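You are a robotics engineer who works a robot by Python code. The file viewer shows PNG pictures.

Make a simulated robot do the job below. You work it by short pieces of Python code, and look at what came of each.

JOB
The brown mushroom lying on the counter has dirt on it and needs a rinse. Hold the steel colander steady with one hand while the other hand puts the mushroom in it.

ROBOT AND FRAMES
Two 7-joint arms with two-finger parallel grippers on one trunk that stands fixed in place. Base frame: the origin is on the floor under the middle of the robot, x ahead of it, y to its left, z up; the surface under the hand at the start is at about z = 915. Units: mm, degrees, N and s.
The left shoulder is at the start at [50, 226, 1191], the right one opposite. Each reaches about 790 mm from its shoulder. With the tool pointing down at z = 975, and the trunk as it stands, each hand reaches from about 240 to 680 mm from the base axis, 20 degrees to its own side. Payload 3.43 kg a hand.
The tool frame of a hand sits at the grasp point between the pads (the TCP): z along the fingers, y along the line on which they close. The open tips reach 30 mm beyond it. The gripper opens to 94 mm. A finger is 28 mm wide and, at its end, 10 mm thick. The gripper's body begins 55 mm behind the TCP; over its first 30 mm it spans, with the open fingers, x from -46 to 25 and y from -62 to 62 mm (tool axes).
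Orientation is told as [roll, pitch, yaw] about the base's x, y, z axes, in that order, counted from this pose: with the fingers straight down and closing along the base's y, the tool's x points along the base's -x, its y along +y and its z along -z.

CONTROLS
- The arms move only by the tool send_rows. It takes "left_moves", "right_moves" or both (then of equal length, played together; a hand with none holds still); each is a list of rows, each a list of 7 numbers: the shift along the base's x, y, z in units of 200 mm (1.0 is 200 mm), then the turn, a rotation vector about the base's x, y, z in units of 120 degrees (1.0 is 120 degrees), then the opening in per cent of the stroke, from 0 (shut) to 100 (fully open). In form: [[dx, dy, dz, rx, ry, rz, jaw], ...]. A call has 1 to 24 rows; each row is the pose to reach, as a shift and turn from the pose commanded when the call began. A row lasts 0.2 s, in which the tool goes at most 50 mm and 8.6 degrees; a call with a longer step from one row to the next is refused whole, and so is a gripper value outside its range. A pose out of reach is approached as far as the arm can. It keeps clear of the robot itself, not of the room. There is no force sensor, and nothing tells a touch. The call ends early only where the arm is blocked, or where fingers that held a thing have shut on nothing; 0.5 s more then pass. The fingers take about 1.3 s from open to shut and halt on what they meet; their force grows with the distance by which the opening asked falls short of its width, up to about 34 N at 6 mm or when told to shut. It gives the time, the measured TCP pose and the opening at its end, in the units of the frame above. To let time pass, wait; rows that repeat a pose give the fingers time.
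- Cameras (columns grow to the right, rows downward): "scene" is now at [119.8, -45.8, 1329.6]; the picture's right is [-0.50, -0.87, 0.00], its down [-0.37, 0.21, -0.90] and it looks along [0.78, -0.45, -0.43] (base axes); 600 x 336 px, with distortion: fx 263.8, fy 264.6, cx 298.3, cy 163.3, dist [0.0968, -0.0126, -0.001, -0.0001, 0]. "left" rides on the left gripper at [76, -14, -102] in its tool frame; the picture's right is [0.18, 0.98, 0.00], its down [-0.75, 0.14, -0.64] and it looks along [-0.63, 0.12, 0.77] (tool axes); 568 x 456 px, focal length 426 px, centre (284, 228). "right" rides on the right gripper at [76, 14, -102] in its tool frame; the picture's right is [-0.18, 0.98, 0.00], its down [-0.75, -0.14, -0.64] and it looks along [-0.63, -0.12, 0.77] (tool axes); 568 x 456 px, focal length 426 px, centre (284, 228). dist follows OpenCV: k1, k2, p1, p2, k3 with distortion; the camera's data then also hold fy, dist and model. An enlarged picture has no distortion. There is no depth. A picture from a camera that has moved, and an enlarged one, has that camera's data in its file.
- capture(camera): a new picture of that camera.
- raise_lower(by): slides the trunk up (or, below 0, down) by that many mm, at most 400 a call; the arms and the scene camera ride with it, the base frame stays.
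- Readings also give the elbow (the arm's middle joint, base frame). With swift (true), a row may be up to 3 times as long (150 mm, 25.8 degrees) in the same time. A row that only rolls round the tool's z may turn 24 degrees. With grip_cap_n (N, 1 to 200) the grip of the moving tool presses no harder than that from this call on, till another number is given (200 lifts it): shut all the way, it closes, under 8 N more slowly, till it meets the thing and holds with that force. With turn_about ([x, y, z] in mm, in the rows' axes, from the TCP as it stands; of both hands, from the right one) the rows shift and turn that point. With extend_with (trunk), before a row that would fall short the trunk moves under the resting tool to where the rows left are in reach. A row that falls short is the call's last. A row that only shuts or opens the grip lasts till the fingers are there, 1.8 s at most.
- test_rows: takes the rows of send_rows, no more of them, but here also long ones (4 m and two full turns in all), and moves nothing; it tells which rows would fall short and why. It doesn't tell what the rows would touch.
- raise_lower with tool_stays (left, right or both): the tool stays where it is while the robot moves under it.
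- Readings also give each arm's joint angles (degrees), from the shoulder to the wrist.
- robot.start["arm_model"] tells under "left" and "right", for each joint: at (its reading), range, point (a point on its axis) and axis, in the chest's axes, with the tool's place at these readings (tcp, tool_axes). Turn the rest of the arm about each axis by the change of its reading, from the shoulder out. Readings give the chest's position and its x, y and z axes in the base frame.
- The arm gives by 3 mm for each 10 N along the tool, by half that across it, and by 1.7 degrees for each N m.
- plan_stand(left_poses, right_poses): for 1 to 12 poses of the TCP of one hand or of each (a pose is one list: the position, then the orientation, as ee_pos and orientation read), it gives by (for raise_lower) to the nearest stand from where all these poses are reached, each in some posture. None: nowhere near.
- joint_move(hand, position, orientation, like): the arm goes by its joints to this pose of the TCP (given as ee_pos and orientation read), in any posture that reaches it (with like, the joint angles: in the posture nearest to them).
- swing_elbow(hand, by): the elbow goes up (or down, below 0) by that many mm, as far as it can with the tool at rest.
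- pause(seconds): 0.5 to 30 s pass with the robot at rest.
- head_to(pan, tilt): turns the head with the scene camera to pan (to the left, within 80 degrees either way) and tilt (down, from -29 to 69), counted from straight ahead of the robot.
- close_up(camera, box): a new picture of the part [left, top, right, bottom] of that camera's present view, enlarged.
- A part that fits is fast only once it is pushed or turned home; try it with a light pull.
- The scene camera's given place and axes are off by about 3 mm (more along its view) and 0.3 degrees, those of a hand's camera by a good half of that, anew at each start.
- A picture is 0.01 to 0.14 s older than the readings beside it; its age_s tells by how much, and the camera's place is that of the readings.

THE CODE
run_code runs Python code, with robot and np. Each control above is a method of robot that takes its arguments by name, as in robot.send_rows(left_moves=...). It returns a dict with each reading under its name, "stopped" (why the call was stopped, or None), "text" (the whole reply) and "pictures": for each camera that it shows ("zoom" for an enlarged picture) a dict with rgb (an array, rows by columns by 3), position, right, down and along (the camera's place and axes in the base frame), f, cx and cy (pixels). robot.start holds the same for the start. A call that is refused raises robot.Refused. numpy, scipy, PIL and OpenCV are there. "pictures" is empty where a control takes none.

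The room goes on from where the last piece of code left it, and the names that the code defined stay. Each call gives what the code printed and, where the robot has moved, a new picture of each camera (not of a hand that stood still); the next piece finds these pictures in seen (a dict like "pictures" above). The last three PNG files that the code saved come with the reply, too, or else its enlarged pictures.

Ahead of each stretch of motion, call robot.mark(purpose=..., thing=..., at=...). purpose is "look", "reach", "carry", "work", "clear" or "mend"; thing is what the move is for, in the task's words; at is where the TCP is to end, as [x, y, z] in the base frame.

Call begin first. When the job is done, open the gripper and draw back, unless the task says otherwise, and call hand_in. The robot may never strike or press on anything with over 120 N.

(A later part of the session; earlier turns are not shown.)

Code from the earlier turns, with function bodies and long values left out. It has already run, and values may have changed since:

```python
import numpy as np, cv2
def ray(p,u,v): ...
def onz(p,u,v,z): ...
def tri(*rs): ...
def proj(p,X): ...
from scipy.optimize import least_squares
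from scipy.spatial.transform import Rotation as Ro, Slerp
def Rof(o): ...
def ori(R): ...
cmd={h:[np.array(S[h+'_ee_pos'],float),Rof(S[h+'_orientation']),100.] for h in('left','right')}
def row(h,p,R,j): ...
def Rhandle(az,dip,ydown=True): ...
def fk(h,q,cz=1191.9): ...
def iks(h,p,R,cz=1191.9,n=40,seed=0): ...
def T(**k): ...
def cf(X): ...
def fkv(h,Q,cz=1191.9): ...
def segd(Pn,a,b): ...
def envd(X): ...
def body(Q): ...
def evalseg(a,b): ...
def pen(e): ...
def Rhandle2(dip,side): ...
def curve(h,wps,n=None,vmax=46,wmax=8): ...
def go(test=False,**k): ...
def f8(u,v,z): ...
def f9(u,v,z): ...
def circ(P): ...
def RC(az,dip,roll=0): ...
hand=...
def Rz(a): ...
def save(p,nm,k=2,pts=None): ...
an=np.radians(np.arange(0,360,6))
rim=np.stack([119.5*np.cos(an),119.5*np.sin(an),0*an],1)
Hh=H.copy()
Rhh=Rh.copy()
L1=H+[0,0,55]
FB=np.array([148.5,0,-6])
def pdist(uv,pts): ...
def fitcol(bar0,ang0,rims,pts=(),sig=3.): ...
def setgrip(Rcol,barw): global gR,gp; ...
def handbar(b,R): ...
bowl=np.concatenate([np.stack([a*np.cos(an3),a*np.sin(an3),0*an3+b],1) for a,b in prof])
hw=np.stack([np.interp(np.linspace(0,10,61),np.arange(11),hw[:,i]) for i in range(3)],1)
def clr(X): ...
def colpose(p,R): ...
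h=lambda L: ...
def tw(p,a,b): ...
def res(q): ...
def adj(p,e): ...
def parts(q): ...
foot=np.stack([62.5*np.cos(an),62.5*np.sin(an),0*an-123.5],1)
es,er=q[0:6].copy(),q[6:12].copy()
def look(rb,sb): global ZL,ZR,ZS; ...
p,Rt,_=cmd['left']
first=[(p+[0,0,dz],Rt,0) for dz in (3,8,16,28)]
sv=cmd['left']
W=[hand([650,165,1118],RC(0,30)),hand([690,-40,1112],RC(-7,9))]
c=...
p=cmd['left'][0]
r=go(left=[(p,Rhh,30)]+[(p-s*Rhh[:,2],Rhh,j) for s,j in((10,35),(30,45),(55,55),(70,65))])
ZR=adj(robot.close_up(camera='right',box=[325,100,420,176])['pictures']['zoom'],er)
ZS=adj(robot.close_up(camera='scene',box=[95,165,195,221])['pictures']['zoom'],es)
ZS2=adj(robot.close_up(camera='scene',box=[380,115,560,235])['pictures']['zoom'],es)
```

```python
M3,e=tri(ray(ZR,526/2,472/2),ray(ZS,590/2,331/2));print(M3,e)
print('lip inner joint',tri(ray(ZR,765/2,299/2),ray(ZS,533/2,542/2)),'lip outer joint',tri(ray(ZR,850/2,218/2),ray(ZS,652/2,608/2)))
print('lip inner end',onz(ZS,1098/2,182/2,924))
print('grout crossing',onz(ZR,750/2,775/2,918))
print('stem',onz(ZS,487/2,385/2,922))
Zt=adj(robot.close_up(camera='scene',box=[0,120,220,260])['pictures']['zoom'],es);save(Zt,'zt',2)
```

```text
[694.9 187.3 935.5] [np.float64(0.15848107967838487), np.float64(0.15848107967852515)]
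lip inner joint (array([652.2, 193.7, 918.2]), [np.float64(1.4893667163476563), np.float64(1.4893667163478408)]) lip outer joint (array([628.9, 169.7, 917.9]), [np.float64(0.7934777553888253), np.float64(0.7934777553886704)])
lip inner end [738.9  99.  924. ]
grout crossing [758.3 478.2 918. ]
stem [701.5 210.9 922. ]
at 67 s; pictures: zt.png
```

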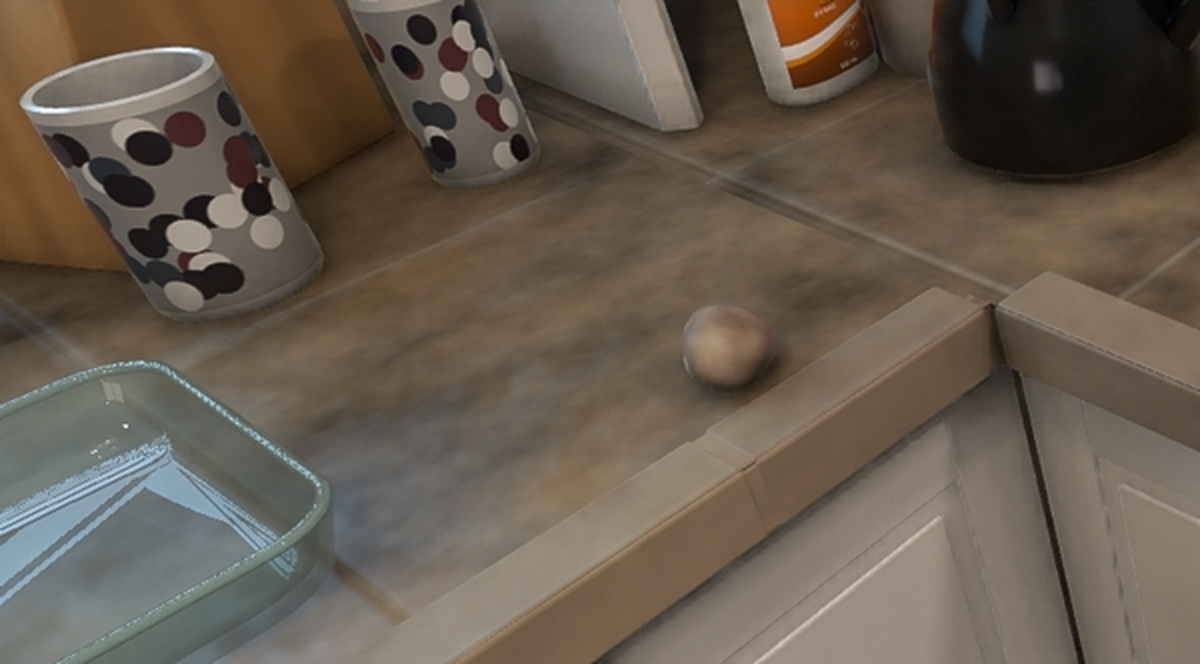

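```python
Rm=Rof([7,-18,-33]);print(Rm)
Pm=M3-95*Rm[:,2]
c=curve('left',[(Pm,Rm,80)]);print(len(c))
robot.mark(purpose='mend',thing='brown mushroom',at=[float(x) for x in M3-15*Rm[:,2]])
c=[(p+[0,0,35*np.sin(np.pi*(i+1)/len(c))],R,j) for i,(p,R,j) in enumerate(c)]
r=go(left=c)
lc3=robot.capture(camera='left')['pictures']['left'];uv=proj(lc3,M3)[0];print(uv)
v0=max(0,uv[1]-80)
ZL=robot.close_up(camera='left',box=[int(uv[0]-100),int(v0),int(uv[0]+100),int(v0)+160])['pictures']['zoom'];save(ZL,'zl',2,[M3])
```

```text
[[-0.8  0.5  0.3]
 [ 0.5  0.9 -0.1]
 [-0.3  0.1 -0.9]]
18
time: 71.4
left_ee_pos: [664.7, 192.9, 1025.5]
left_orientation: [7.2, -17.8, -33.1]
left_opening: 73.4
left_joint angles: [69.0, 10.0, -27.4, 51.7, 30.6, -95.1, -16.8]
left_elbow: [336.9, 269.3, 1102.2]
right_ee_pos: [471.4, -520.0, 1195.3]
right_orientation: [0.0, -42.0, 64.1]
right_opening: 84.5
right_joint angles: [128.7, 28.2, 122.4, 45.4, 65.9, 107.8, 60.3]
right_elbow: [258.8, -385.1, 1346.5]
left joints allow a turn about the tool's z of: [160.0, -210.0]
trunk travel left (down, up): [-219.0, 48.0]
chest position: [-0.3, 0.2, 1191.5]
chest axes: [[1.0, 0.0, 0.0], [0.0, 1.0, 0.0001], [0.0, -0.0001, 1.0]]
head pan, tilt: [-15.0, 32.1]
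[285.8  79.4]
at 71 s; pictures: scene, left, zl.png
```

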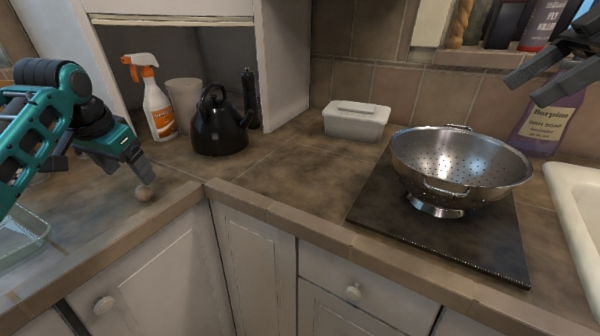

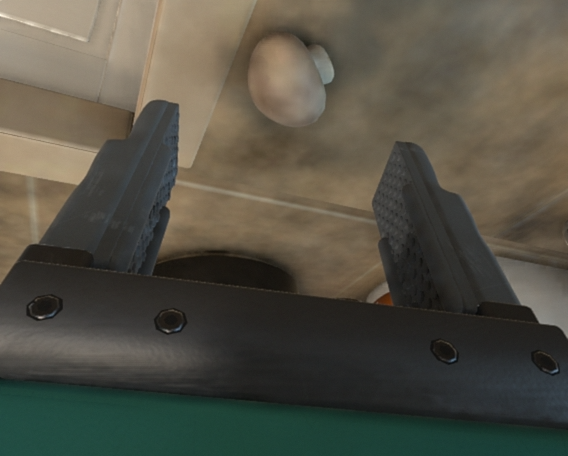

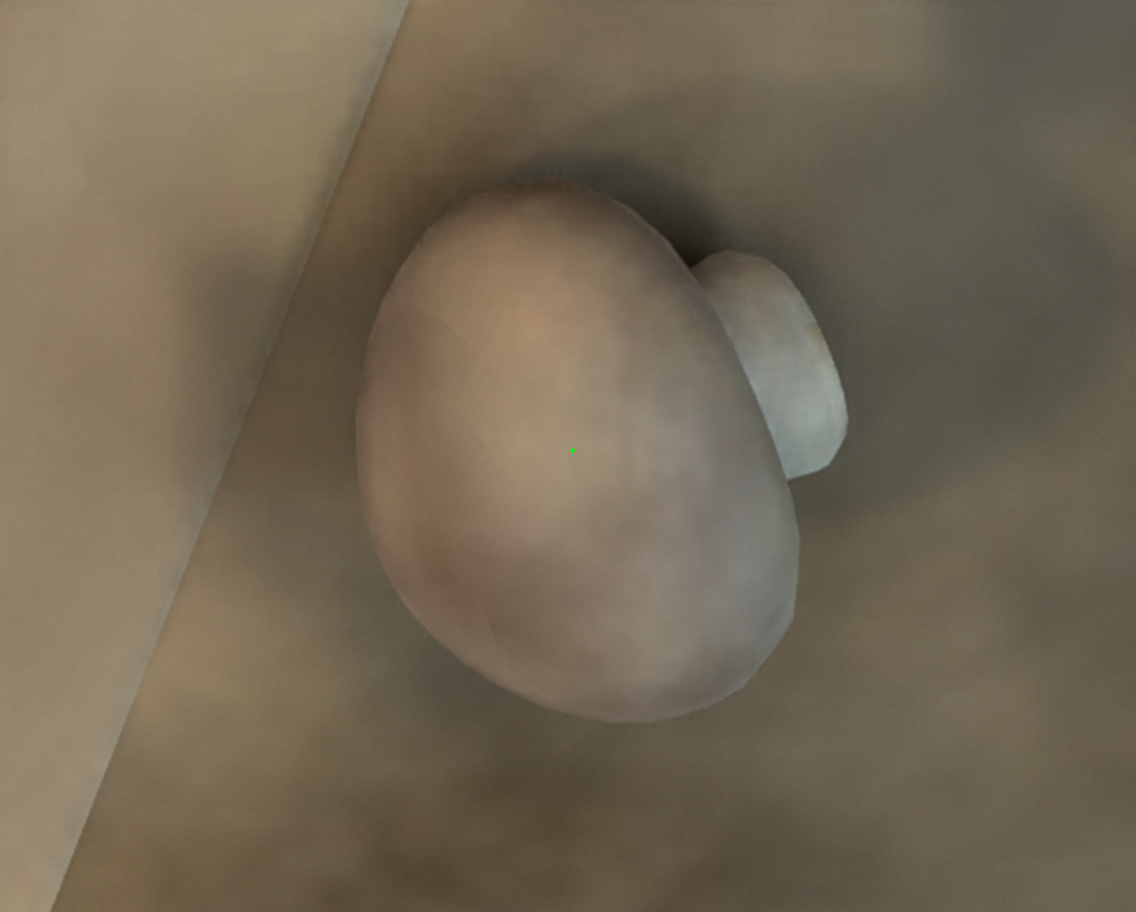

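```python
silL=h([(550,178),(490,188),(435,222),(390,285),(364,360),(356,430),(365,520),(395,592),(450,650),(530,700),(625,723),(700,709),(745,686),(792,617),(800,550),(787,480),(745,365),(695,272),(640,212),(595,187)])
silR=h([(540,348),(480,360),(425,391),(398,432),(390,475),(402,525),(440,573),(510,598),(570,586),(625,540),(655,490),(661,445),(645,400),(600,358)])
silS=h([(570,222),(520,233),(488,268),(474,315),(480,360),(505,405),(545,432),(590,440),(640,424),(685,385),(707,335),(698,290),(665,250),(620,228)])
rays=[ray(p,*uv) for p,s in((ZL,silL),(ZR,silR),(ZS,silS)) for uv in s]
def res(q):
    A=Ro.from_rotvec(q[3:6]).as_matrix()/q[6:9];o=np.array([(a-q[:3])@A for a,b in rays]);d=np.array([b@A for a,b in rays]);d/=np.linalg.norm(d,axis=1)[:,None]
    return 20*(np.linalg.norm(np.cross(o,d),axis=1)-1)
f=least_squares(res,np.r_[M3,Ro.from_euler('yz',[-45,55],degrees=True).as_rotvec(),23,22,15]);qe_=f.x
E=Ro.from_rotvec(qe_[3:6]).as_matrix();print(qe_[:3],qe_[6:],np.round(E.T,2).tolist(),f.fun)
print('stem left edge',tri(ray(ZL,745/2,253/2),ray(ZS,482/2,385/2)))
for z in (918,922,926,930): print(z,[onz(ZL,a/2,b/2,z)[:2] for a,b in((745,253),(790,280),(825,345),(847,420),(828,466))])
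for az in (35,45,57,70):
  for el in (0,7,14):
    d=np.array([np.cos(np.radians(az))*np.cos(np.radians(el)),np.sin(np.radians(az))*np.cos(np.radians(el)),np.sin(np.radians(el))])
    Q=E@np.diag(qe_[6:9]**2)@E.T;s=Q@d/np.sqrt(d@Q@d);print(az,el,'dome',qe_[:3]-s,'rim',qe_[:3]+s,'half',round(s@d,1))
print('lowest',qe_[2]-np.sqrt(Q[2,2]))
print('lip end',tri(ray(lc3,199,168),ray(ZS,1098/2,182/2)))
```

```text
[695.7 187.  936. ] [22.8 21.1 16.5] [[0.98, -0.1, 0.17], [-0.08, 0.57, 0.82], [-0.18, -0.82, 0.55]] [ 0.  -0.4 -0.9 -1.2 -1.  -0.3  0.8  1.3  0.6 -0.1  0.   0.5  1.2  1.4  0.6 -0.8 -1.8 -0.9 -0.   0.1  0.2 -0.1  0.6  0.4 -0.3 -1.1 -1.2 -0.6 -0.4
 -0.8  0.2  0.9  1.   1.1 -0.5  0.8  0.4  0.  -0.1  0.5  0.6  0.4 -0.7 -0.8  0.3  0.1 -0.5 -0.9]
stem left edge (array([685. , 205.5, 933.3]), [np.float64(0.6152532050462961), np.float64(0.6152532050463467)])
918 [array([695.4, 204. ]), array([699.5, 206.8]), array([707. , 207.9]), array([715.7, 207.5]), array([720. , 204.5])]
922 [array([692.5, 204.5]), array([696.5, 207.3]), array([703.9, 208.3]), array([712.3, 208. ]), array([716.6, 205. ])]
926 [array([689.6, 205. ]), array([693.5, 207.7]), array([700.8, 208.7]), array([709. , 208.4]), array([713.2, 205.5])]
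930 [array([686.8, 205.5]), array([690.6, 208.1]), array([697.7, 209.1]), array([705.7, 208.8]), array([709.8, 206. ])]
35 0 dome [676.2 179.  932.8] rim [715.2 195.  939.3] half 20.5
35 7 dome [676.5 178.8 930.5] rim [714.8 195.2 941.5] half 20.9
35 14 dome [677.1 178.7 928.5] rim [714.3 195.4 943.6] half 21.3
45 0 dome [678.5 176.3 932.3] rim [712.9 197.8 939.7] half 19.7
45 7 dome [678.8 176.2 930. ] rim [712.5 197.9 942. ] half 20.2
45 14 dome [679.4 176.2 927.9] rim [712.  197.9 944.1] half 20.6
57 0 dome [682.3 173.2 931.8] rim [709.  200.8 940.2] half 18.9
57 7 dome [682.6 173.2 929.5] rim [708.8 200.8 942.5] half 19.4
57 14 dome [683.  173.4 927.4] rim [708.3 200.7 944.7] half 19.9
70 0 dome [687.7 170.5 931.6] rim [703.6 203.5 940.4] half 18.2
70 7 dome [687.8 170.7 929.2] rim [703.5 203.4 942.8] half 18.8
70 14 dome [688. 171. 927.] rim [703.3 203.  945. ] half 19.3
lowest 916.1390863338195
lip end (array([757.4, 102.4, 912.4]), [np.float64(0.5425863866842063), np.float64(0.5425863866840087)])
at 71 s; pictures: none, as the robot has not moved
```

```python
Rm=Rof([-1,-19,-10]);K=np.array([695.5,189.3,931.])
Gm=K-19.3*Rm[:,2]-1.0*Rm[:,0];print(Gm,min((Gm+Rm@[14,y,30])[2] for y in(-35,35)))
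robot.mark(purpose='mend',thing='brown mushroom',at=[float(x) for x in Gm])
c=curve('left',[(Gm-35*Rm[:,2],Rm,72),(Gm,Rm,66)],n=9)
r=go(left=c+[(Gm,Rm,0)],grip_cap_n=6)
ZL=robot.close_up(camera='left',box=[160,50,420,258])['pictures']['zoom'];save(ZL,'zl',2)
ZR=adj(robot.close_up(camera='right',box=[325,100,420,176])['pictures']['zoom'],er);save(ZR,'zr',1)
ZS=adj(robot.close_up(camera='scene',box=[95,160,195,216])['pictures']['zoom'],es);save(ZS,'zs',1)
```

```text
[690.3 190.6 949.6] 916.0745510020357
time: 75.5
left_ee_pos: [689.6, 189.4, 950.1]
left_orientation: [-1.1, -18.9, -9.9]
left_opening: 39.3
left_joint angles: [68.9, 4.7, -24.2, 33.6, 25.9, -80.7, -1.0]
left_elbow: [340.6, 243.9, 1099.2]
right_ee_pos: [471.3, -520.0, 1195.2]
right_orientation: [0.0, -42.0, 64.1]
right_opening: 84.5
right_joint angles: [128.7, 28.2, 122.4, 45.4, 65.9, 107.8, 60.3]
right_elbow: [258.8, -385.1, 1346.5]
left joints allow a turn about the tool's z of: [180.0, -180.0]
trunk travel left (down, up): [-219.0, 48.0]
chest position: [-0.3, 0.3, 1191.5]
chest axes: [[1.0, 0.0, 0.0], [0.0, 1.0, 0.0], [0.0, 0.0, 1.0]]
head pan, tilt: [-15.0, 32.1]
at 76 s; pictures: scene, left, zl.png, zr.png, zs.png
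```

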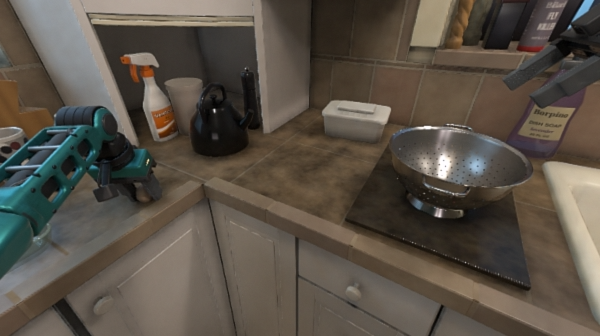

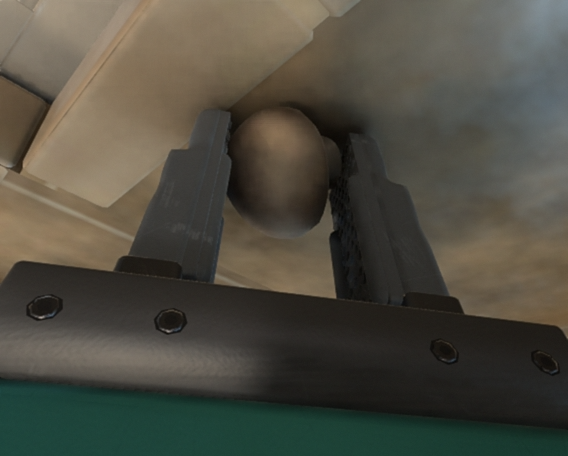

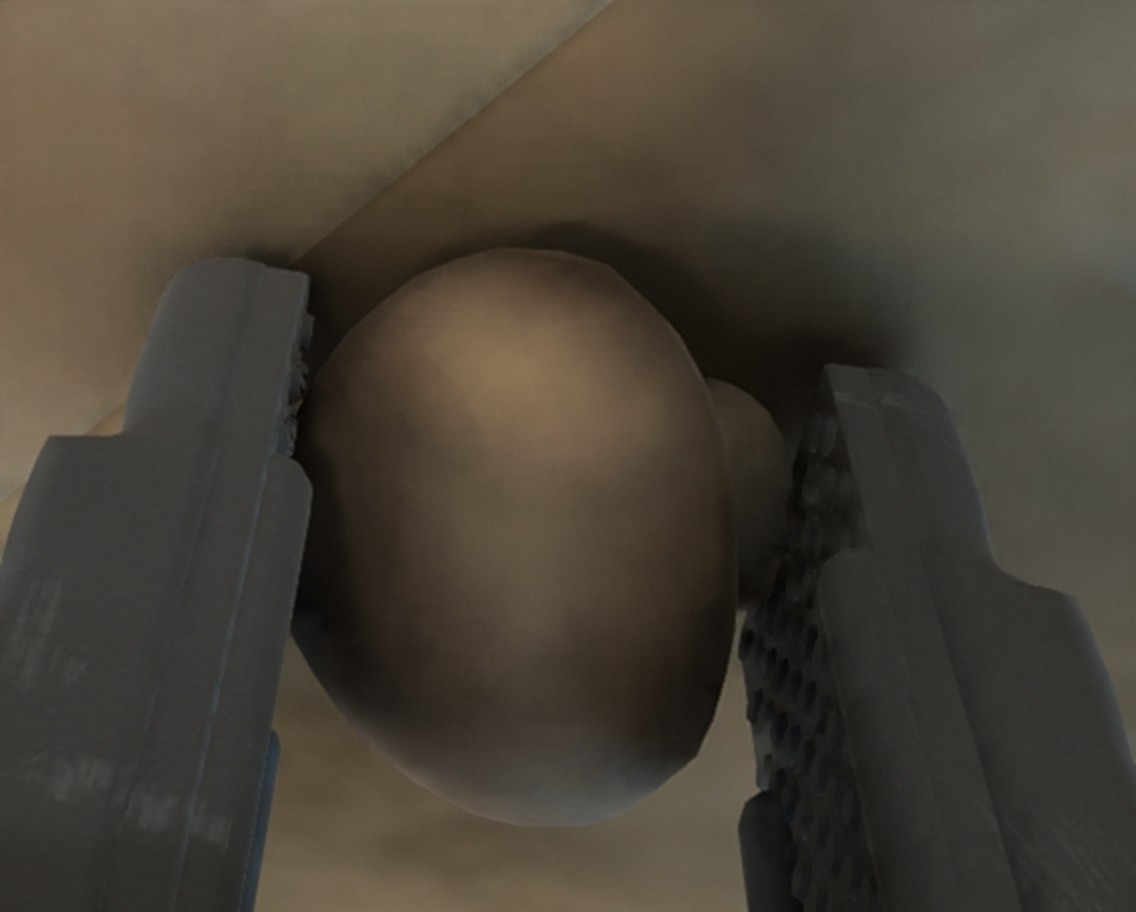

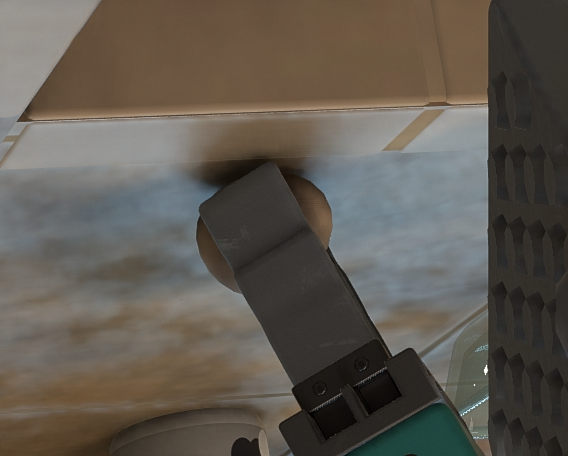

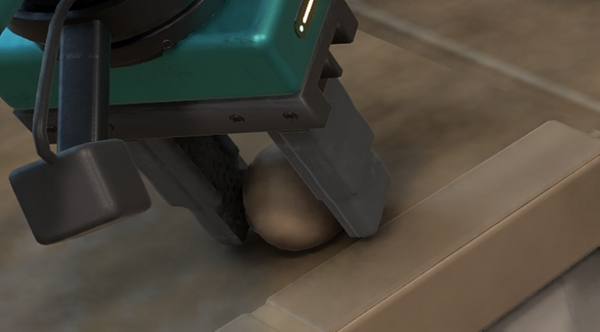

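```python
mc=Rm.T@(qe_[:3]-Gm);print(mc)
def hm(m,o): R=Rof(o);return (np.array(m,float)-R@mc,R,0)
W=[hm([755,150,943],[0,-36,-10]),hm([770,50,944],[0,-47,-15]),hm([735,-50,944],[0,-47,-25]),hm([665,-135,944],[0,-40,-42])]
print([round(np.linalg.norm(p-190*R[:,2]-[50,226,1191])) for p,R,_ in W])
print(T(left_moves=[row('left',*w) for w in W]))
robot.mark(purpose='mend',thing='brown mushroom',at=[float(x) for x in W[0][0]])
c=curve('left',[W[0]],vmax=15,wmax=3)
c=[(p+[0,0,max(0,5*(1-i/5))],R,j) for i,(p,R,j) in enumerate(c)]
r=go(left=c)
ZL=robot.close_up(camera='left',box=[160,50,420,258])['pictures']['zoom'];save(ZL,'zl',2)
```

```text
[-1.2 -2.3 14.8]
[594, 601, 598, 591]
every row is in reach
time: 77.5
left_ee_pos: [744.4, 152.9, 954.2]
left_orientation: [0.0, -35.8, -10.0]
left_opening: 39.3
left_joint angles: [71.1, -0.4, -24.3, 24.0, 22.9, -57.3, -0.1]
left_elbow: [341.7, 218.3, 1111.1]
right_ee_pos: [471.3, -520.1, 1195.2]
right_orientation: [0.0, -42.0, 64.1]
right_opening: 84.5
right_joint angles: [128.7, 28.2, 122.4, 45.4, 65.9, 107.8, 60.3]
right_elbow: [258.8, -385.1, 1346.5]
left joints allow a turn about the tool's z of: [180.0, -180.0]
trunk travel left (down, up): [-219.0, 48.0]
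chest position: [-0.3, 0.3, 1191.5]
chest axes: [[1.0, 0.0, 0.0], [0.0, 1.0, 0.0001], [0.0, -0.0001, 1.0]]
head pan, tilt: [-15.0, 32.1]
at 77 s; pictures: scene, left, zl.png
```

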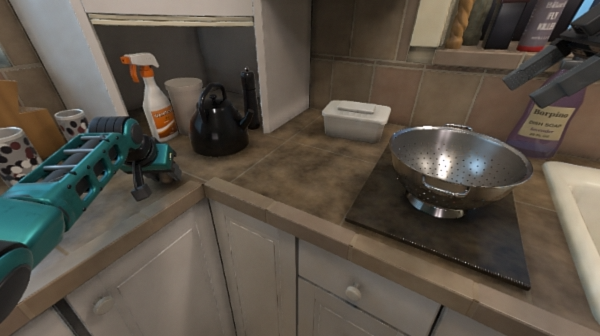

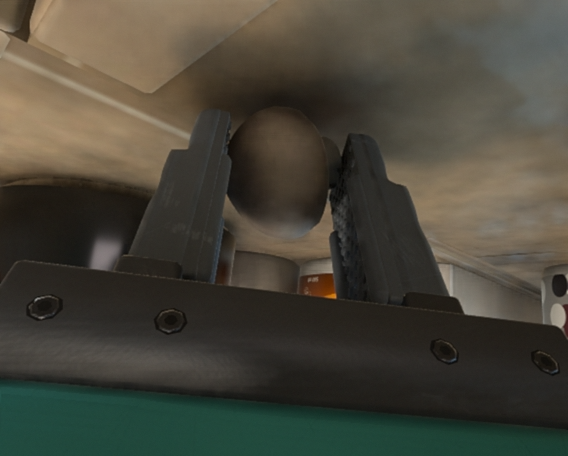

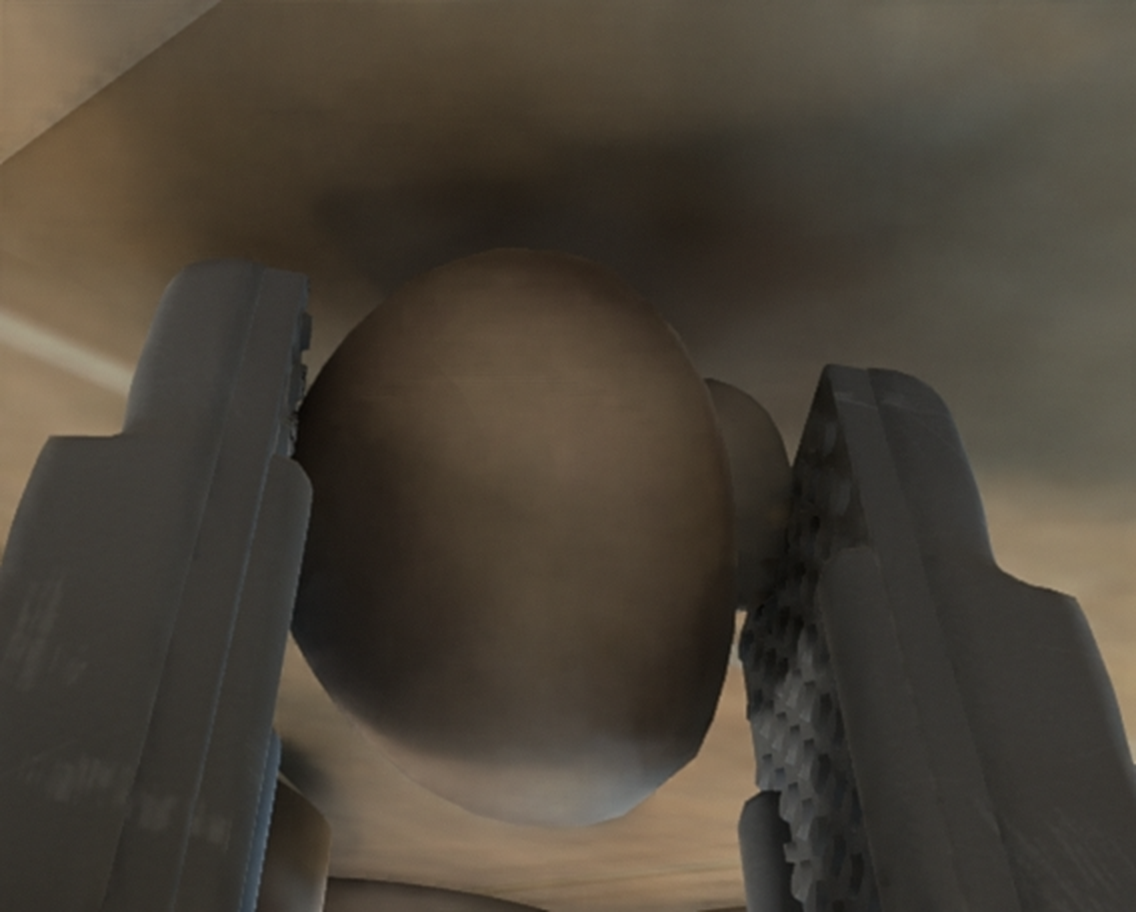

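```python
for end,o in(([640,-165,943],[0,-42,-50]),([645,-155,943],[0,-42,-50]),([650,-145,943],[0,-40,-45])):
    W=[hm([768,50,944],[0,-48,-15]),hm([728,-55,944],[0,-47,-28]),hm(end,o)]
    c=curve('left',W,vmax=24,wmax=4)
    c+=[hm(np.array(end)-[0,0,dz],o) for dz in (3,5,6)]
    tx=T(left_moves=[row('left',*w) for w in c]);print(end,len(c),tx)
    if 'every row' in tx: break
robot.mark(purpose='mend',thing='brown mushroom',at=[float(x) for x in c[-1][0]])
r=go(left=c)
ZL=robot.close_up(camera='left',box=[160,50,420,258])['pictures']['zoom'];save(ZL,'zl',1)
```

```text
[640, -165, 943] 20 every row is in reach
time: 81.7
left_ee_pos: [635.3, -154.6, 947.9]
left_orientation: [-0.1, -42.0, -49.8]
left_opening: 39.3
left_joint angles: [64.4, -21.0, -34.5, 30.8, 34.5, -54.1, -17.8]
left_elbow: [309.8, 107.3, 1083.9]
right_ee_pos: [471.2, -520.1, 1195.3]
right_orientation: [0.0, -42.0, 64.1]
right_opening: 84.5
right_joint angles: [128.7, 28.2, 122.4, 45.3, 65.9, 107.9, 60.4]
right_elbow: [261.5, -382.1, 1345.0]
left joints allow a turn about the tool's z of: [160.0, -50.0]
trunk travel left (down, up): [-219.0, 48.0]
chest position: [1.3, 0.3, 1190.6]
chest axes: [[1.0, 0.0, 0.0], [0.0, 1.0, 0.0], [0.0, 0.0, 1.0]]
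head pan, tilt: [-15.0, 32.1]
at 82 s; pictures: scene, left, zl.png
```

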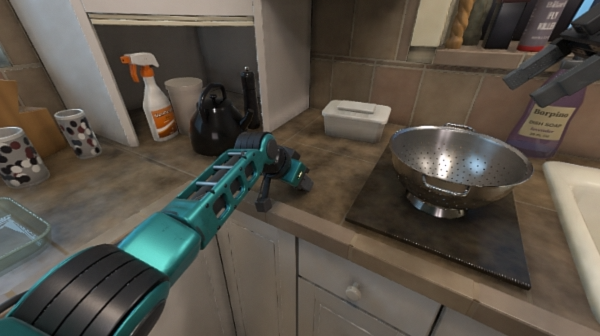

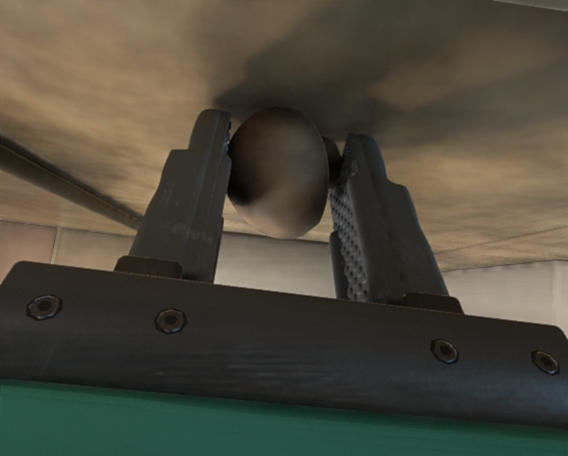

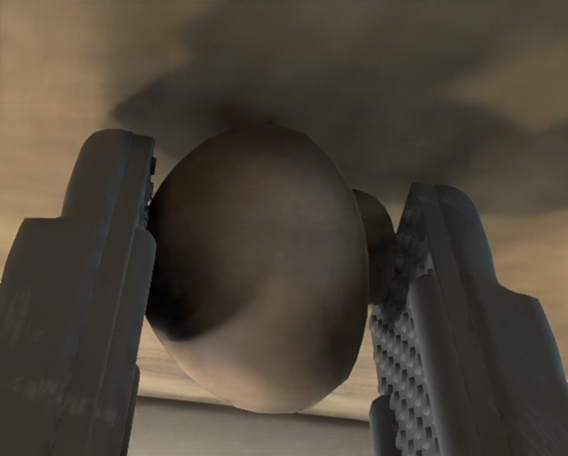

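```python
p,R,_=cmd['left'];p=p-[0,0,1.5]
r=go(left=[(p,R,0),(p,R,47),(p,R,52),(p,R,58),(p,R,68)])
ZL=robot.close_up(camera='left',box=[160,50,420,258])['pictures']['zoom'];save(ZL,'zl',1)
```

```text
time: 83.1
left_ee_pos: [634.7, -154.6, 946.8]
left_orientation: [0.1, -42.2, -50.4]
left_opening: 63.3
left_joint angles: [64.2, -20.9, -34.4, 30.6, 34.8, -53.8, -18.6]
left_elbow: [307.6, 105.1, 1084.9]
right_ee_pos: [471.0, -519.8, 1195.5]
right_orientation: [0.0, -42.0, 64.1]
right_opening: 84.5
right_joint angles: [128.7, 28.2, 122.4, 45.3, 65.9, 107.9, 60.4]
right_elbow: [261.5, -382.1, 1345.0]
left joints allow a turn about the tool's z of: [160.0, -50.0]
trunk travel left (down, up): [-219.0, 48.0]
chest position: [1.0, 0.5, 1190.6]
chest axes: [[1.0, 0.0, 0.0003], [0.0, 1.0, -0.0003], [-0.0003, 0.0003, 1.0]]
head pan, tilt: [-15.0, 32.1]
at 84 s; pictures: scene, left, zl.png
```

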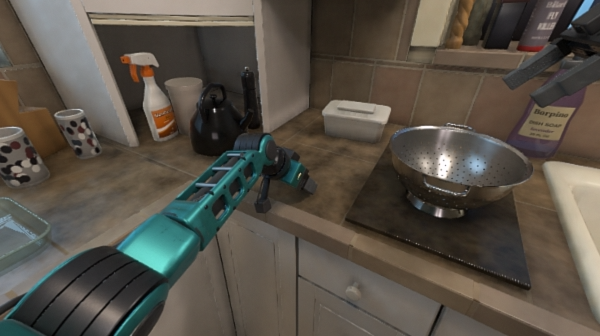

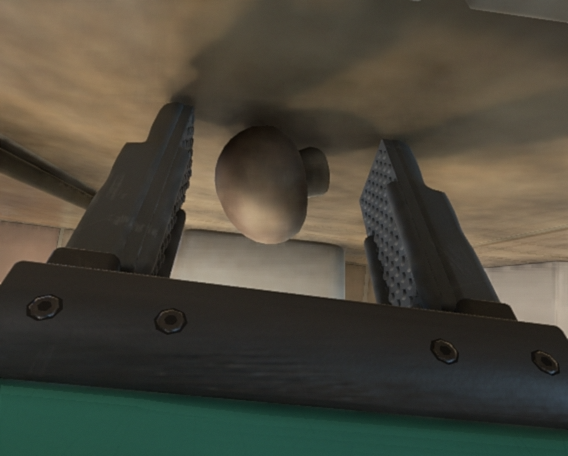

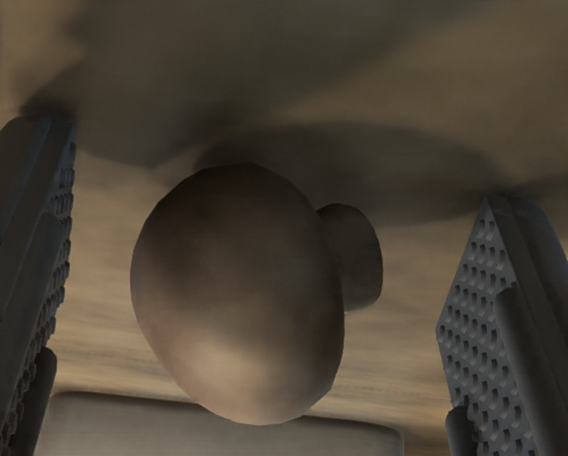

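```python
ZLm=ZL
p,R,_=cmd['left']
LW=np.array([505,50,1075.]);RW=Rhandle(-50,8,False)
robot.mark(purpose='clear',thing='brown mushroom',at=[float(x) for x in LW])
c=curve('left',[(p-60*R[:,2]+[0,0,10],R,70),(LW,RW,45)],vmax=35)
r=go(left=c)
sc5=adj(robot.capture(camera='scene')['pictures']['scene'],es);uv=proj(sc5,[643,-173,935])[0]
ZS=adj(robot.close_up(camera='scene',box=[int(uv[0]-50),int(uv[1]-28),int(uv[0]+50),int(uv[1]+28)])['pictures']['zoom'],es);save(ZS,'zs',2)
```

```text
time: 87.8
left_ee_pos: [504.9, 50.1, 1075.2]
left_orientation: [82.0, 0.3, -139.7]
left_opening: 41.3
left_joint angles: [42.2, 43.7, -50.1, 117.1, 43.7, -25.3, -73.1]
left_elbow: [213.6, 425.5, 1028.8]
right_ee_pos: [471.2, -520.1, 1195.2]
right_orientation: [0.0, -42.0, 64.1]
right_opening: 84.5
right_joint angles: [128.7, 28.2, 122.4, 45.3, 65.9, 107.9, 60.4]
right_elbow: [261.5, -382.1, 1345.0]
left joints allow a turn about the tool's z of: [240.0, -210.0]
trunk travel left (down, up): [-219.0, 48.0]
chest position: [1.3, 0.3, 1190.6]
chest axes: [[1.0, 0.0, 0.0], [0.0, 1.0, 0.0], [0.0, 0.0, 1.0]]
head pan, tilt: [-15.0, 32.1]
at 88 s; pictures: scene, left, zs.png
```

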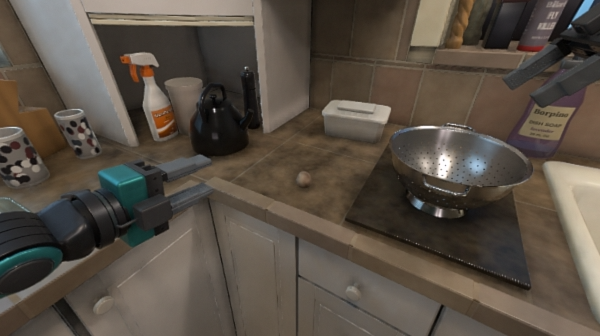

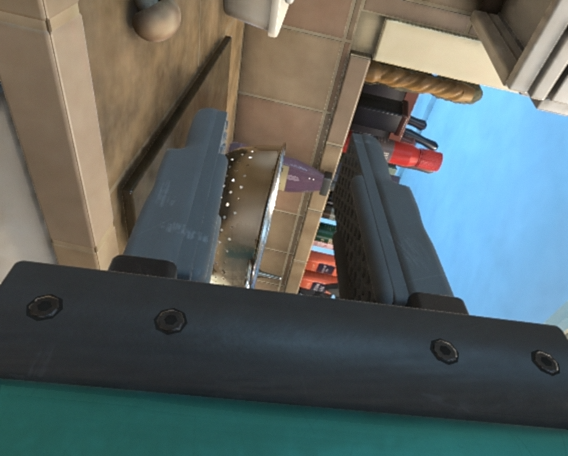

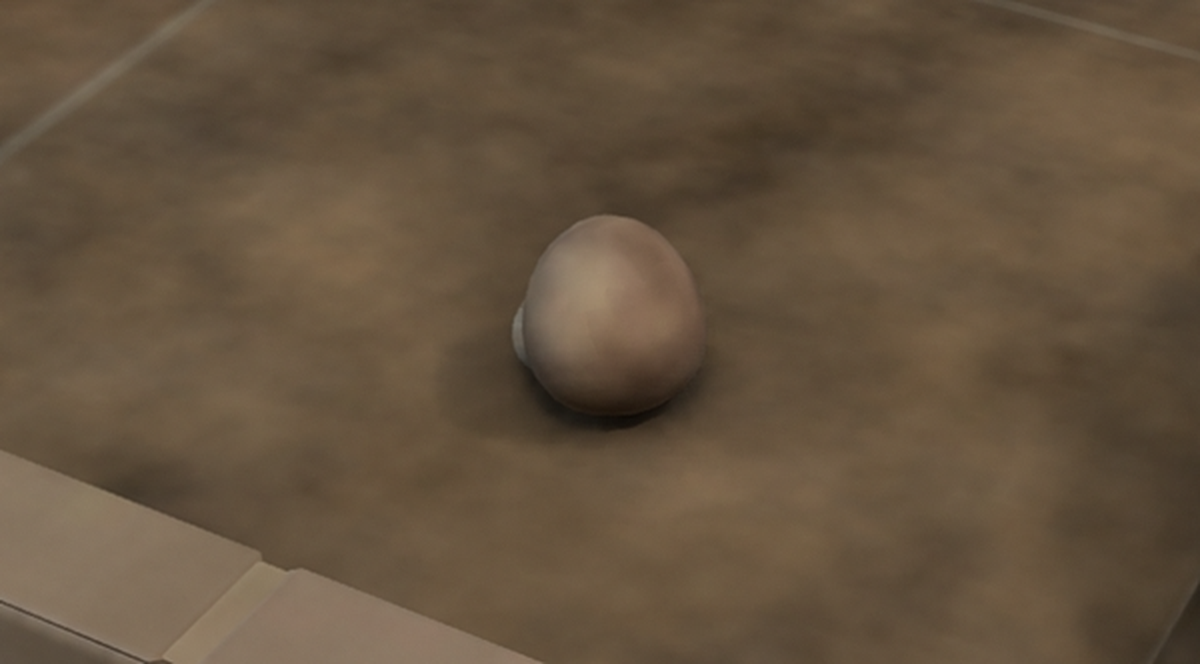

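```python
lc5=robot.capture(camera='left')['pictures']['left']
ZL5=robot.close_up(camera='left',box=[105,0,205,80])['pictures']['zoom'];save(ZL5,'zl',1)
M4,e=tri(ray(lc5,157,19),ray(ZS,614/2,318/2),ray(ZLm,238,293));print(M4,e)
print(tri(ray(lc5,157,19),ray(ZS,614/2,318/2)))
st,e=tri(ray(ZLm,360,258),ray(ZS,555/2,330/2));print(st,e,np.degrees(np.arctan2(*(st-M4)[[1,0]])))
def Rtilt(yaw,tilt,az): return Ro.from_rotvec(np.radians(tilt)*np.array([np.sin(np.radians(az)),-np.cos(np.radians(az)),0])).as_matrix()@Rof([0,0,yaw])
for tilt,az in((0,0),(4,20),(8,50),(12,70)):
    R=Rtilt(108,tilt,az);K=M4+[2,1,-4]
    seq=[([575,-370,1160],Rof([0,-22,85])),(K-100*R[:,2],R),(K-16*R[:,2],R),(K+[-10,-30,130],R),([513,-441,1135],Rof([0,0,100]))]
    print(tilt,az,round(np.linalg.norm(K-206*R[:,2]-[50,-226,1191])),T(right_moves=[row('right',p,R_,85) for p,R_ in seq]))
```

```text
[ 650.  -177.3  935.7] [np.float64(1.7598935024296598), np.float64(1.1983208758352037), np.float64(0.6237402949233873)]
(array([ 650. , -177. ,  936.2]), [np.float64(1.465249788756313), np.float64(1.4652497887564686)])
[ 666.1 -167.5  923.7] [np.float64(1.968947349964302), np.float64(1.9689473499645576)] 31.46985949069215
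0 0 606 right hand would fall short: row 2, 3 (row 2: joint 4 at its end (1 is at the shoulder); short by 13.0 mm and 2.0 degrees; another posture of the arm reaches the last pose; with extend_with the robot looks for a place from which the rows are in reach)
4 20 593 every row is in reach
8 50 587 every row is in reach
12 70 590 every row is in reach
at 88 s; pictures: scene, zl.png
```

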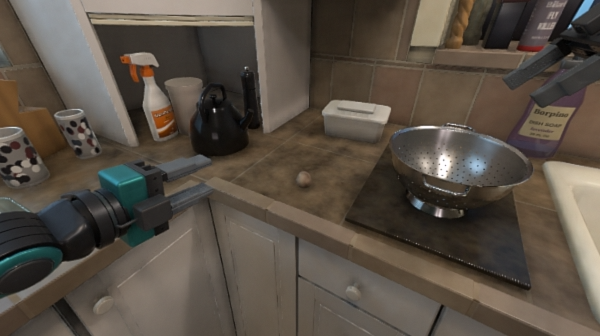

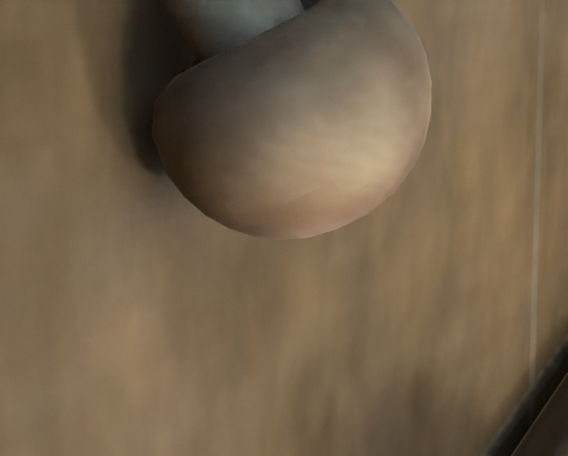

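```python
Rq=Rtilt(118,5,10);K=M4+[2,1,-4];Pq=K-100*Rq[:,2]
robot.mark(purpose='reach',thing='brown mushroom',at=[float(x) for x in K-17*Rq[:,2]])
c=curve('right',[([578,-365,1160],Rof([0,-22,90]),85),(Pq,Rq,80)])
print([np.round(envd(p-190*R[:,2])[0]) for p,R,_ in c],[np.round(envd(p+R@[76,14,-102])[2]) for p,R,_ in c])
r=go(right=c)
rc6=robot.capture(camera='right')['pictures']['right'];uv=proj(rc6,M4)[0];print(uv)
v0=max(0,uv[1]-80)
ZR6=robot.close_up(camera='right',box=[int(uv[0]-100),int(v0),int(uv[0]+100),int(v0)+160])['pictures']['zoom'];save(ZR6,'zr',2,[M4])
```

```text
[np.float64(367.0), np.float64(312.0), np.float64(251.0), np.float64(190.0), np.float64(133.0), np.float64(95.0), np.float64(84.0), np.float64(110.0), np.float64(148.0), np.float64(177.0), np.float64(192.0)] [np.float64(175.0), np.float64(174.0), np.float64(177.0), np.float64(177.0), np.float64(172.0), np.float64(160.0), np.float64(144.0), np.float64(126.0), np.float64(113.0), np.float64(115.0), np.float64(119.0)]
time: 90.5
left_ee_pos: [505.1, 49.8, 1075.1]
left_orientation: [82.0, 0.2, -139.7]
left_opening: 41.3
left_joint angles: [42.2, 43.6, -50.1, 117.0, 43.7, -25.3, -73.0]
left_elbow: [213.6, 425.5, 1028.8]
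right_ee_pos: [645.5, -177.8, 1032.3]
right_orientation: [-4.5, 1.5, 117.9]
right_opening: 75.6
right_joint angles: [102.2, -18.9, 122.8, 34.6, 61.4, 79.6, 51.1]
right_elbow: [339.5, -143.5, 1242.3]
right joints allow a turn about the tool's z of: [120.0, -220.0]
trunk travel left (down, up): [-219.0, 48.0]
chest position: [1.3, 0.2, 1190.8]
chest axes: [[1.0, 0.0001, 0.0], [-0.0001, 1.0, 0.0001], [0.0, -0.0001, 1.0]]
head pan, tilt: [-15.0, 32.1]
[296.  83.]
at 91 s; pictures: scene, right, zr.png
```

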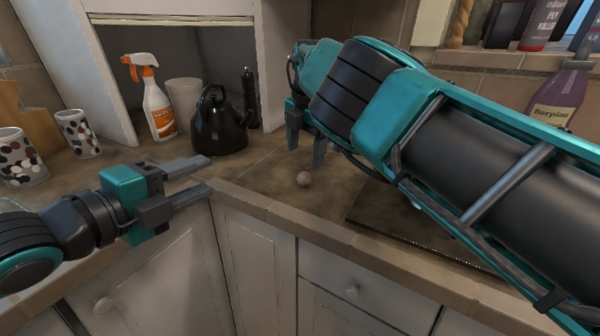

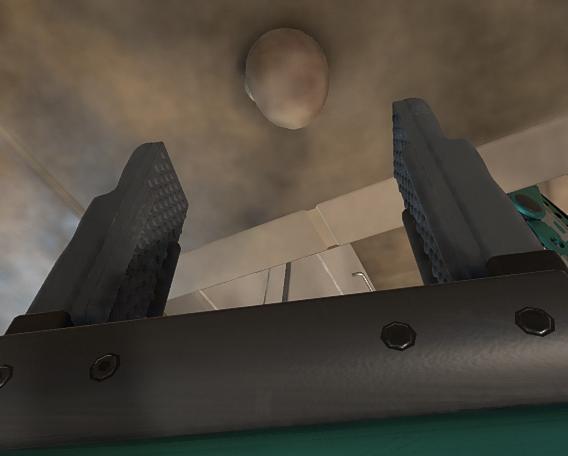

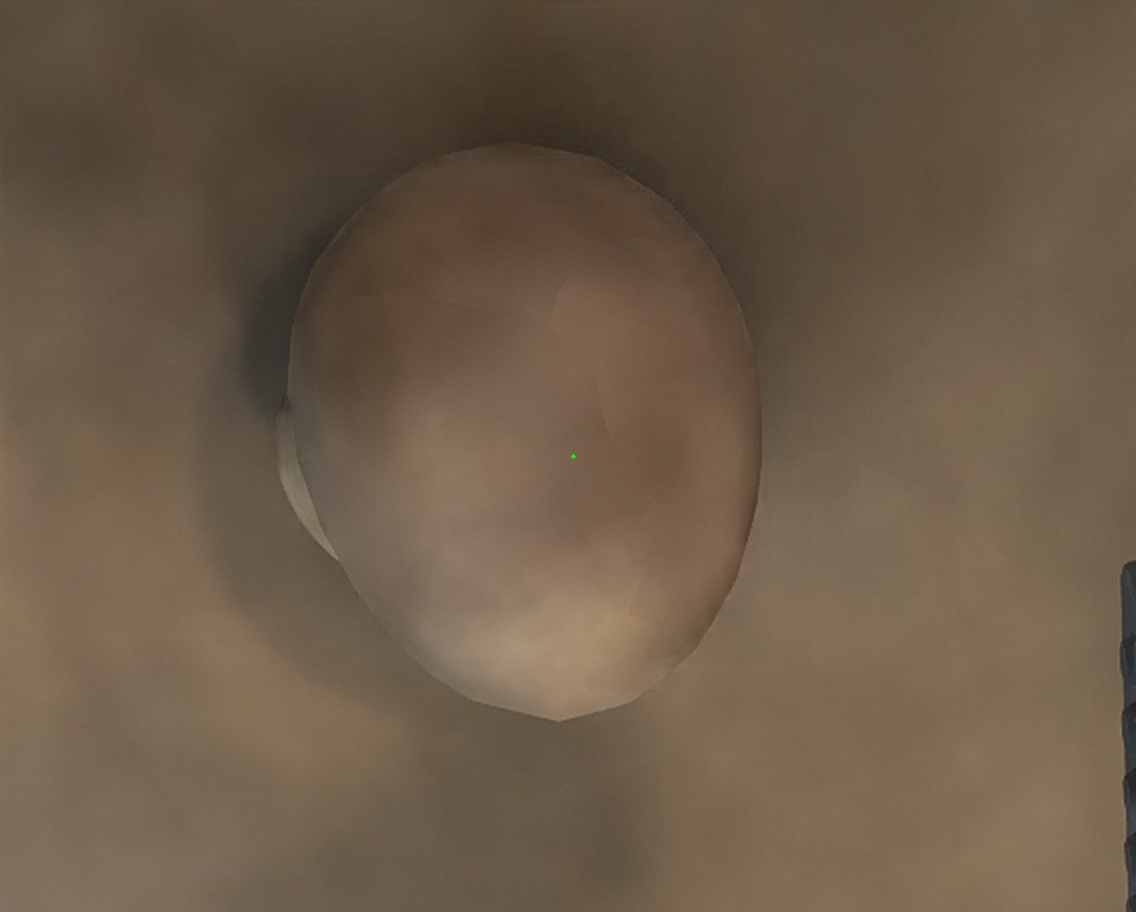

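```python
s6=h([(510,142),(430,160),(380,190),(315,260),(293,325),(288,400),(305,485),(340,562),(400,645),(470,698),(558,721),(632,702),(695,652),(738,578),(760,490),(761,400),(742,305),(705,240),(670,203),(600,159)])
s5=[(153,120),(158,97),(176,76),(158,160),(180,196),(225,226),(280,240),(340,227),(390,192),(422,140),(432,95),(425,50),(402,10)]
sm=[(250,163),(200,171),(160,198),(137,240),(131,285),(145,340),(185,395),(235,421),(275,424),(310,412),(333,385),(345,325),(335,260),(315,210),(285,178)]
ss=h([(608,214),(570,228),(535,268),(523,320),(532,372),(565,404),(615,417),(660,404),(697,372),(707,330),(692,272),(655,228)])
rays=[ray(p,*uv) for p,s in((ZR6,s6),(ZL5,s5),(ZLm,sm),(ZS,ss)) for uv in s]
f=least_squares(res,np.r_[M4,Ro.from_euler('yz',[-55,28],degrees=True).as_rotvec(),23,22,16]);q2=f.x
E=Ro.from_rotvec(q2[3:6]).as_matrix();print(q2[:3],q2[6:],np.round(E.T,2).tolist(),f.fun)
Q=E@np.diag(q2[6:9]**2)@E.T
for az in (15,28,40):
    el=5;d=np.array([np.cos(np.radians(az))*np.cos(np.radians(el)),np.sin(np.radians(az))*np.cos(np.radians(el)),np.sin(np.radians(el))]);s=Q@d/np.sqrt(d@Q@d);print(az,'dome',q2[:3]-s,'rim',q2[:3]+s)
print('stem top edge',tri(ray(ZR6,280/2,440/2),ray(ZLm,380,292)))
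print('centre by right cam',onz(ZR6,525/2,428/2,936))
```

```text
[ 652.5 -178.2  935.4] [21.6 23.2 17.6] [[0.45, 0.3, 0.84], [-0.71, 0.69, 0.14], [-0.54, -0.66, 0.52]] [-0.2 -0.1  0.2  1.1  1.2  1.1  0.8  0.4  0.6  0.7  0.6 -0.2 -1.1 -1.9 -2.1 -1.8 -0.7 -0.3 -0.3 -0.2 -1.5 -2.3 -4.3 -0.6 -0.3 -0.2  0.3  0.4  0.4
  0.2  0.3  0.  -0.4  1.6  0.7  0.6  0.8  1.1  1.   0.9  0.5  0.4  0.5 -0.2 -1.8 -1.6  0.3  1.4 -1.9 -2.1 -1.4  0.1  2.2  2.1  1.4  1.   1.5  0.3
 -1.7 -2.1]
15 dome [ 631.9 -179.6  931.1] rim [ 673.  -176.8  939.7]
28 dome [ 634.  -184.6  930.4] rim [ 670.9 -171.8  940.4]
40 dome [ 637.2 -189.2  930. ] rim [ 667.8 -167.2  940.8]
stem top edge (array([ 674.6, -167.4,  928.9]), [np.float64(0.29664959251505174), np.float64(0.29664959251517997)])
centre by right cam [ 654.6 -178.3  936. ]
at 91 s; pictures: none, as the robot has not moved
```

```python
views=((ZR6,s6),(ZL5,s5),(ZS,ss))
stemv=((ZR6,h([(282,405),(276,440),(281,480),(303,525),(336,558)])),(ZS,h([(520,308),(513,330),(516,352),(527,368)])))
def shifted(p,e):
    p=dict(p);p['position']=p['position']+e[0]*p['right']+e[1]*p['down'];return p
def res2(q):
    global rays
    V=[ZR6,shifted(ZL5,q[9:11]),shifted(ZS,q[11:13])]
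    rays=[ray(p,*uv) for p,(_,s) in zip(V,views) for uv in s]
    return np.r_[res(q),q[9:13]/4,(q[6:9]-[22.8,21.1,16.5])/2]
f=least_squares(res2,np.r_[q2[:3],Ro.from_matrix(Rz(-45)@Ro.from_rotvec(qe_[3:6]).as_matrix()).as_rotvec(),22.8,21.1,16.5,0,0,0,0]);q3=f.x
E=Ro.from_rotvec(q3[3:6]).as_matrix();print(q3[:3],q3[6:],np.round(E.T,2).tolist(),np.degrees(np.arctan2(-E[1,2],-E[0,2])),np.std(f.fun))
for z in (924,929): print([onz(ZR6,*uv,z)[:2] for uv in stemv[0][1]])
V5=shifted(ZL5,q3[9:11]);VS=shifted(ZS,q3[11:13])
# stem end as a circle of radius 9.5 whose centre lies on the axis
for az in (20,30,40,50,60):
    a=np.array([np.cos(np.radians(az))*.85,np.sin(np.radians(az))*.85,-.527]);e1_=np.cross(a,[0,0,1]);e1_/=np.linalg.norm(e1_);e2_=np.cross(e1_,a)
    C=q3[:3]+21.5*a+9.5*(np.cos(an)[:,None]*e1_+np.sin(an)[:,None]*e2_)
    A=proj(ZR6,C)*2;B=proj(VS,C)*2;print(az,A[A[:,0].argmin()],A[(A[:,0]-.7*A[:,1]).argmin()],B[B[:,0].argmin()])
```

```text
[ 653.5 -178.2  936.6] [23.4 21.  16.1 -0.1 -2.4 -0.1 -3.8] [[0.69, -0.72, 0.03], [0.46, 0.46, 0.76], [-0.56, -0.51, 0.65]] 42.250420147347356 0.4405882597616033
[array([ 675.3, -168.7]), array([ 675. , -165.5]), array([ 673.7, -162.1]), array([ 670.8, -158.7]), array([ 667.1, -156.7])]
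[array([ 675. , -170.7]), array([ 674.7, -167.6]), array([ 673.4, -164.2]), array([ 670.6, -160.9]), array([ 667. , -158.9])]
20 [266.9 403. ] [288.3 484.1] [526.  320.1]
30 [270.6 425.8] [294.9 512.3] [517.9 320.2]
40 [278.1 447.9] [304.5 536.7] [511.9 325.8]
50 [290.  469.3] [316.8 557.8] [507.9 327.4]
60 [306.5 500.4] [331.6 575.8] [505.7 329.9]
at 91 s; pictures: none, as the robot has not moved
```

```python
Rq=Rtilt(131,8,-45);K=np.array([655.4,-176.6,930.]);Gq=K-18*Rq[:,2];print(Gq,np.linalg.norm(Gq-190*Rq[:,2]-[50,-226,1191]))
robot.mark(purpose='reach',thing='brown mushroom',at=[float(x) for x in Gq])
c=curve('right',[(Gq-40*Rq[:,2],Rq,74),(Gq,Rq,68)],n=7)
r=go(right=c+[(Gq,Rq,0)],grip_cap_n=6)
ZR=robot.close_up(camera='right',box=[150,50,410,258])['pictures']['zoom'];save(ZR,'zr',2)
ZL=robot.close_up(camera='left',box=[90,0,250,128])['pictures']['zoom'];save(ZL,'zl',1)
```

```text
[ 653.6 -174.8  947.8] 591.6530051473194
time: 94.4
left_ee_pos: [505.1, 49.8, 1075.1]
left_orientation: [82.0, 0.2, -139.7]
left_opening: 41.3
left_joint angles: [42.2, 43.6, -50.1, 117.0, 43.7, -25.3, -73.0]
left_elbow: [213.6, 425.5, 1028.8]
right_ee_pos: [655.4, -172.4, 945.9]
right_orientation: [-0.5, 8.1, 131.1]
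right_opening: 39.0
right_joint angles: [90.3, -17.3, 119.0, 23.9, 57.5, 72.9, 46.3]
right_elbow: [344.5, -153.4, 1182.9]
right joints allow a turn about the tool's z of: [120.0, -220.0]
trunk travel left (down, up): [-219.0, 48.0]
chest position: [1.3, 0.3, 1190.8]
chest axes: [[1.0, 0.0, 0.0], [0.0, 1.0, 0.0], [0.0, 0.0, 1.0]]
head pan, tilt: [-15.0, 32.1]
at 94 s; pictures: scene, right, zr.png, zl.png
```

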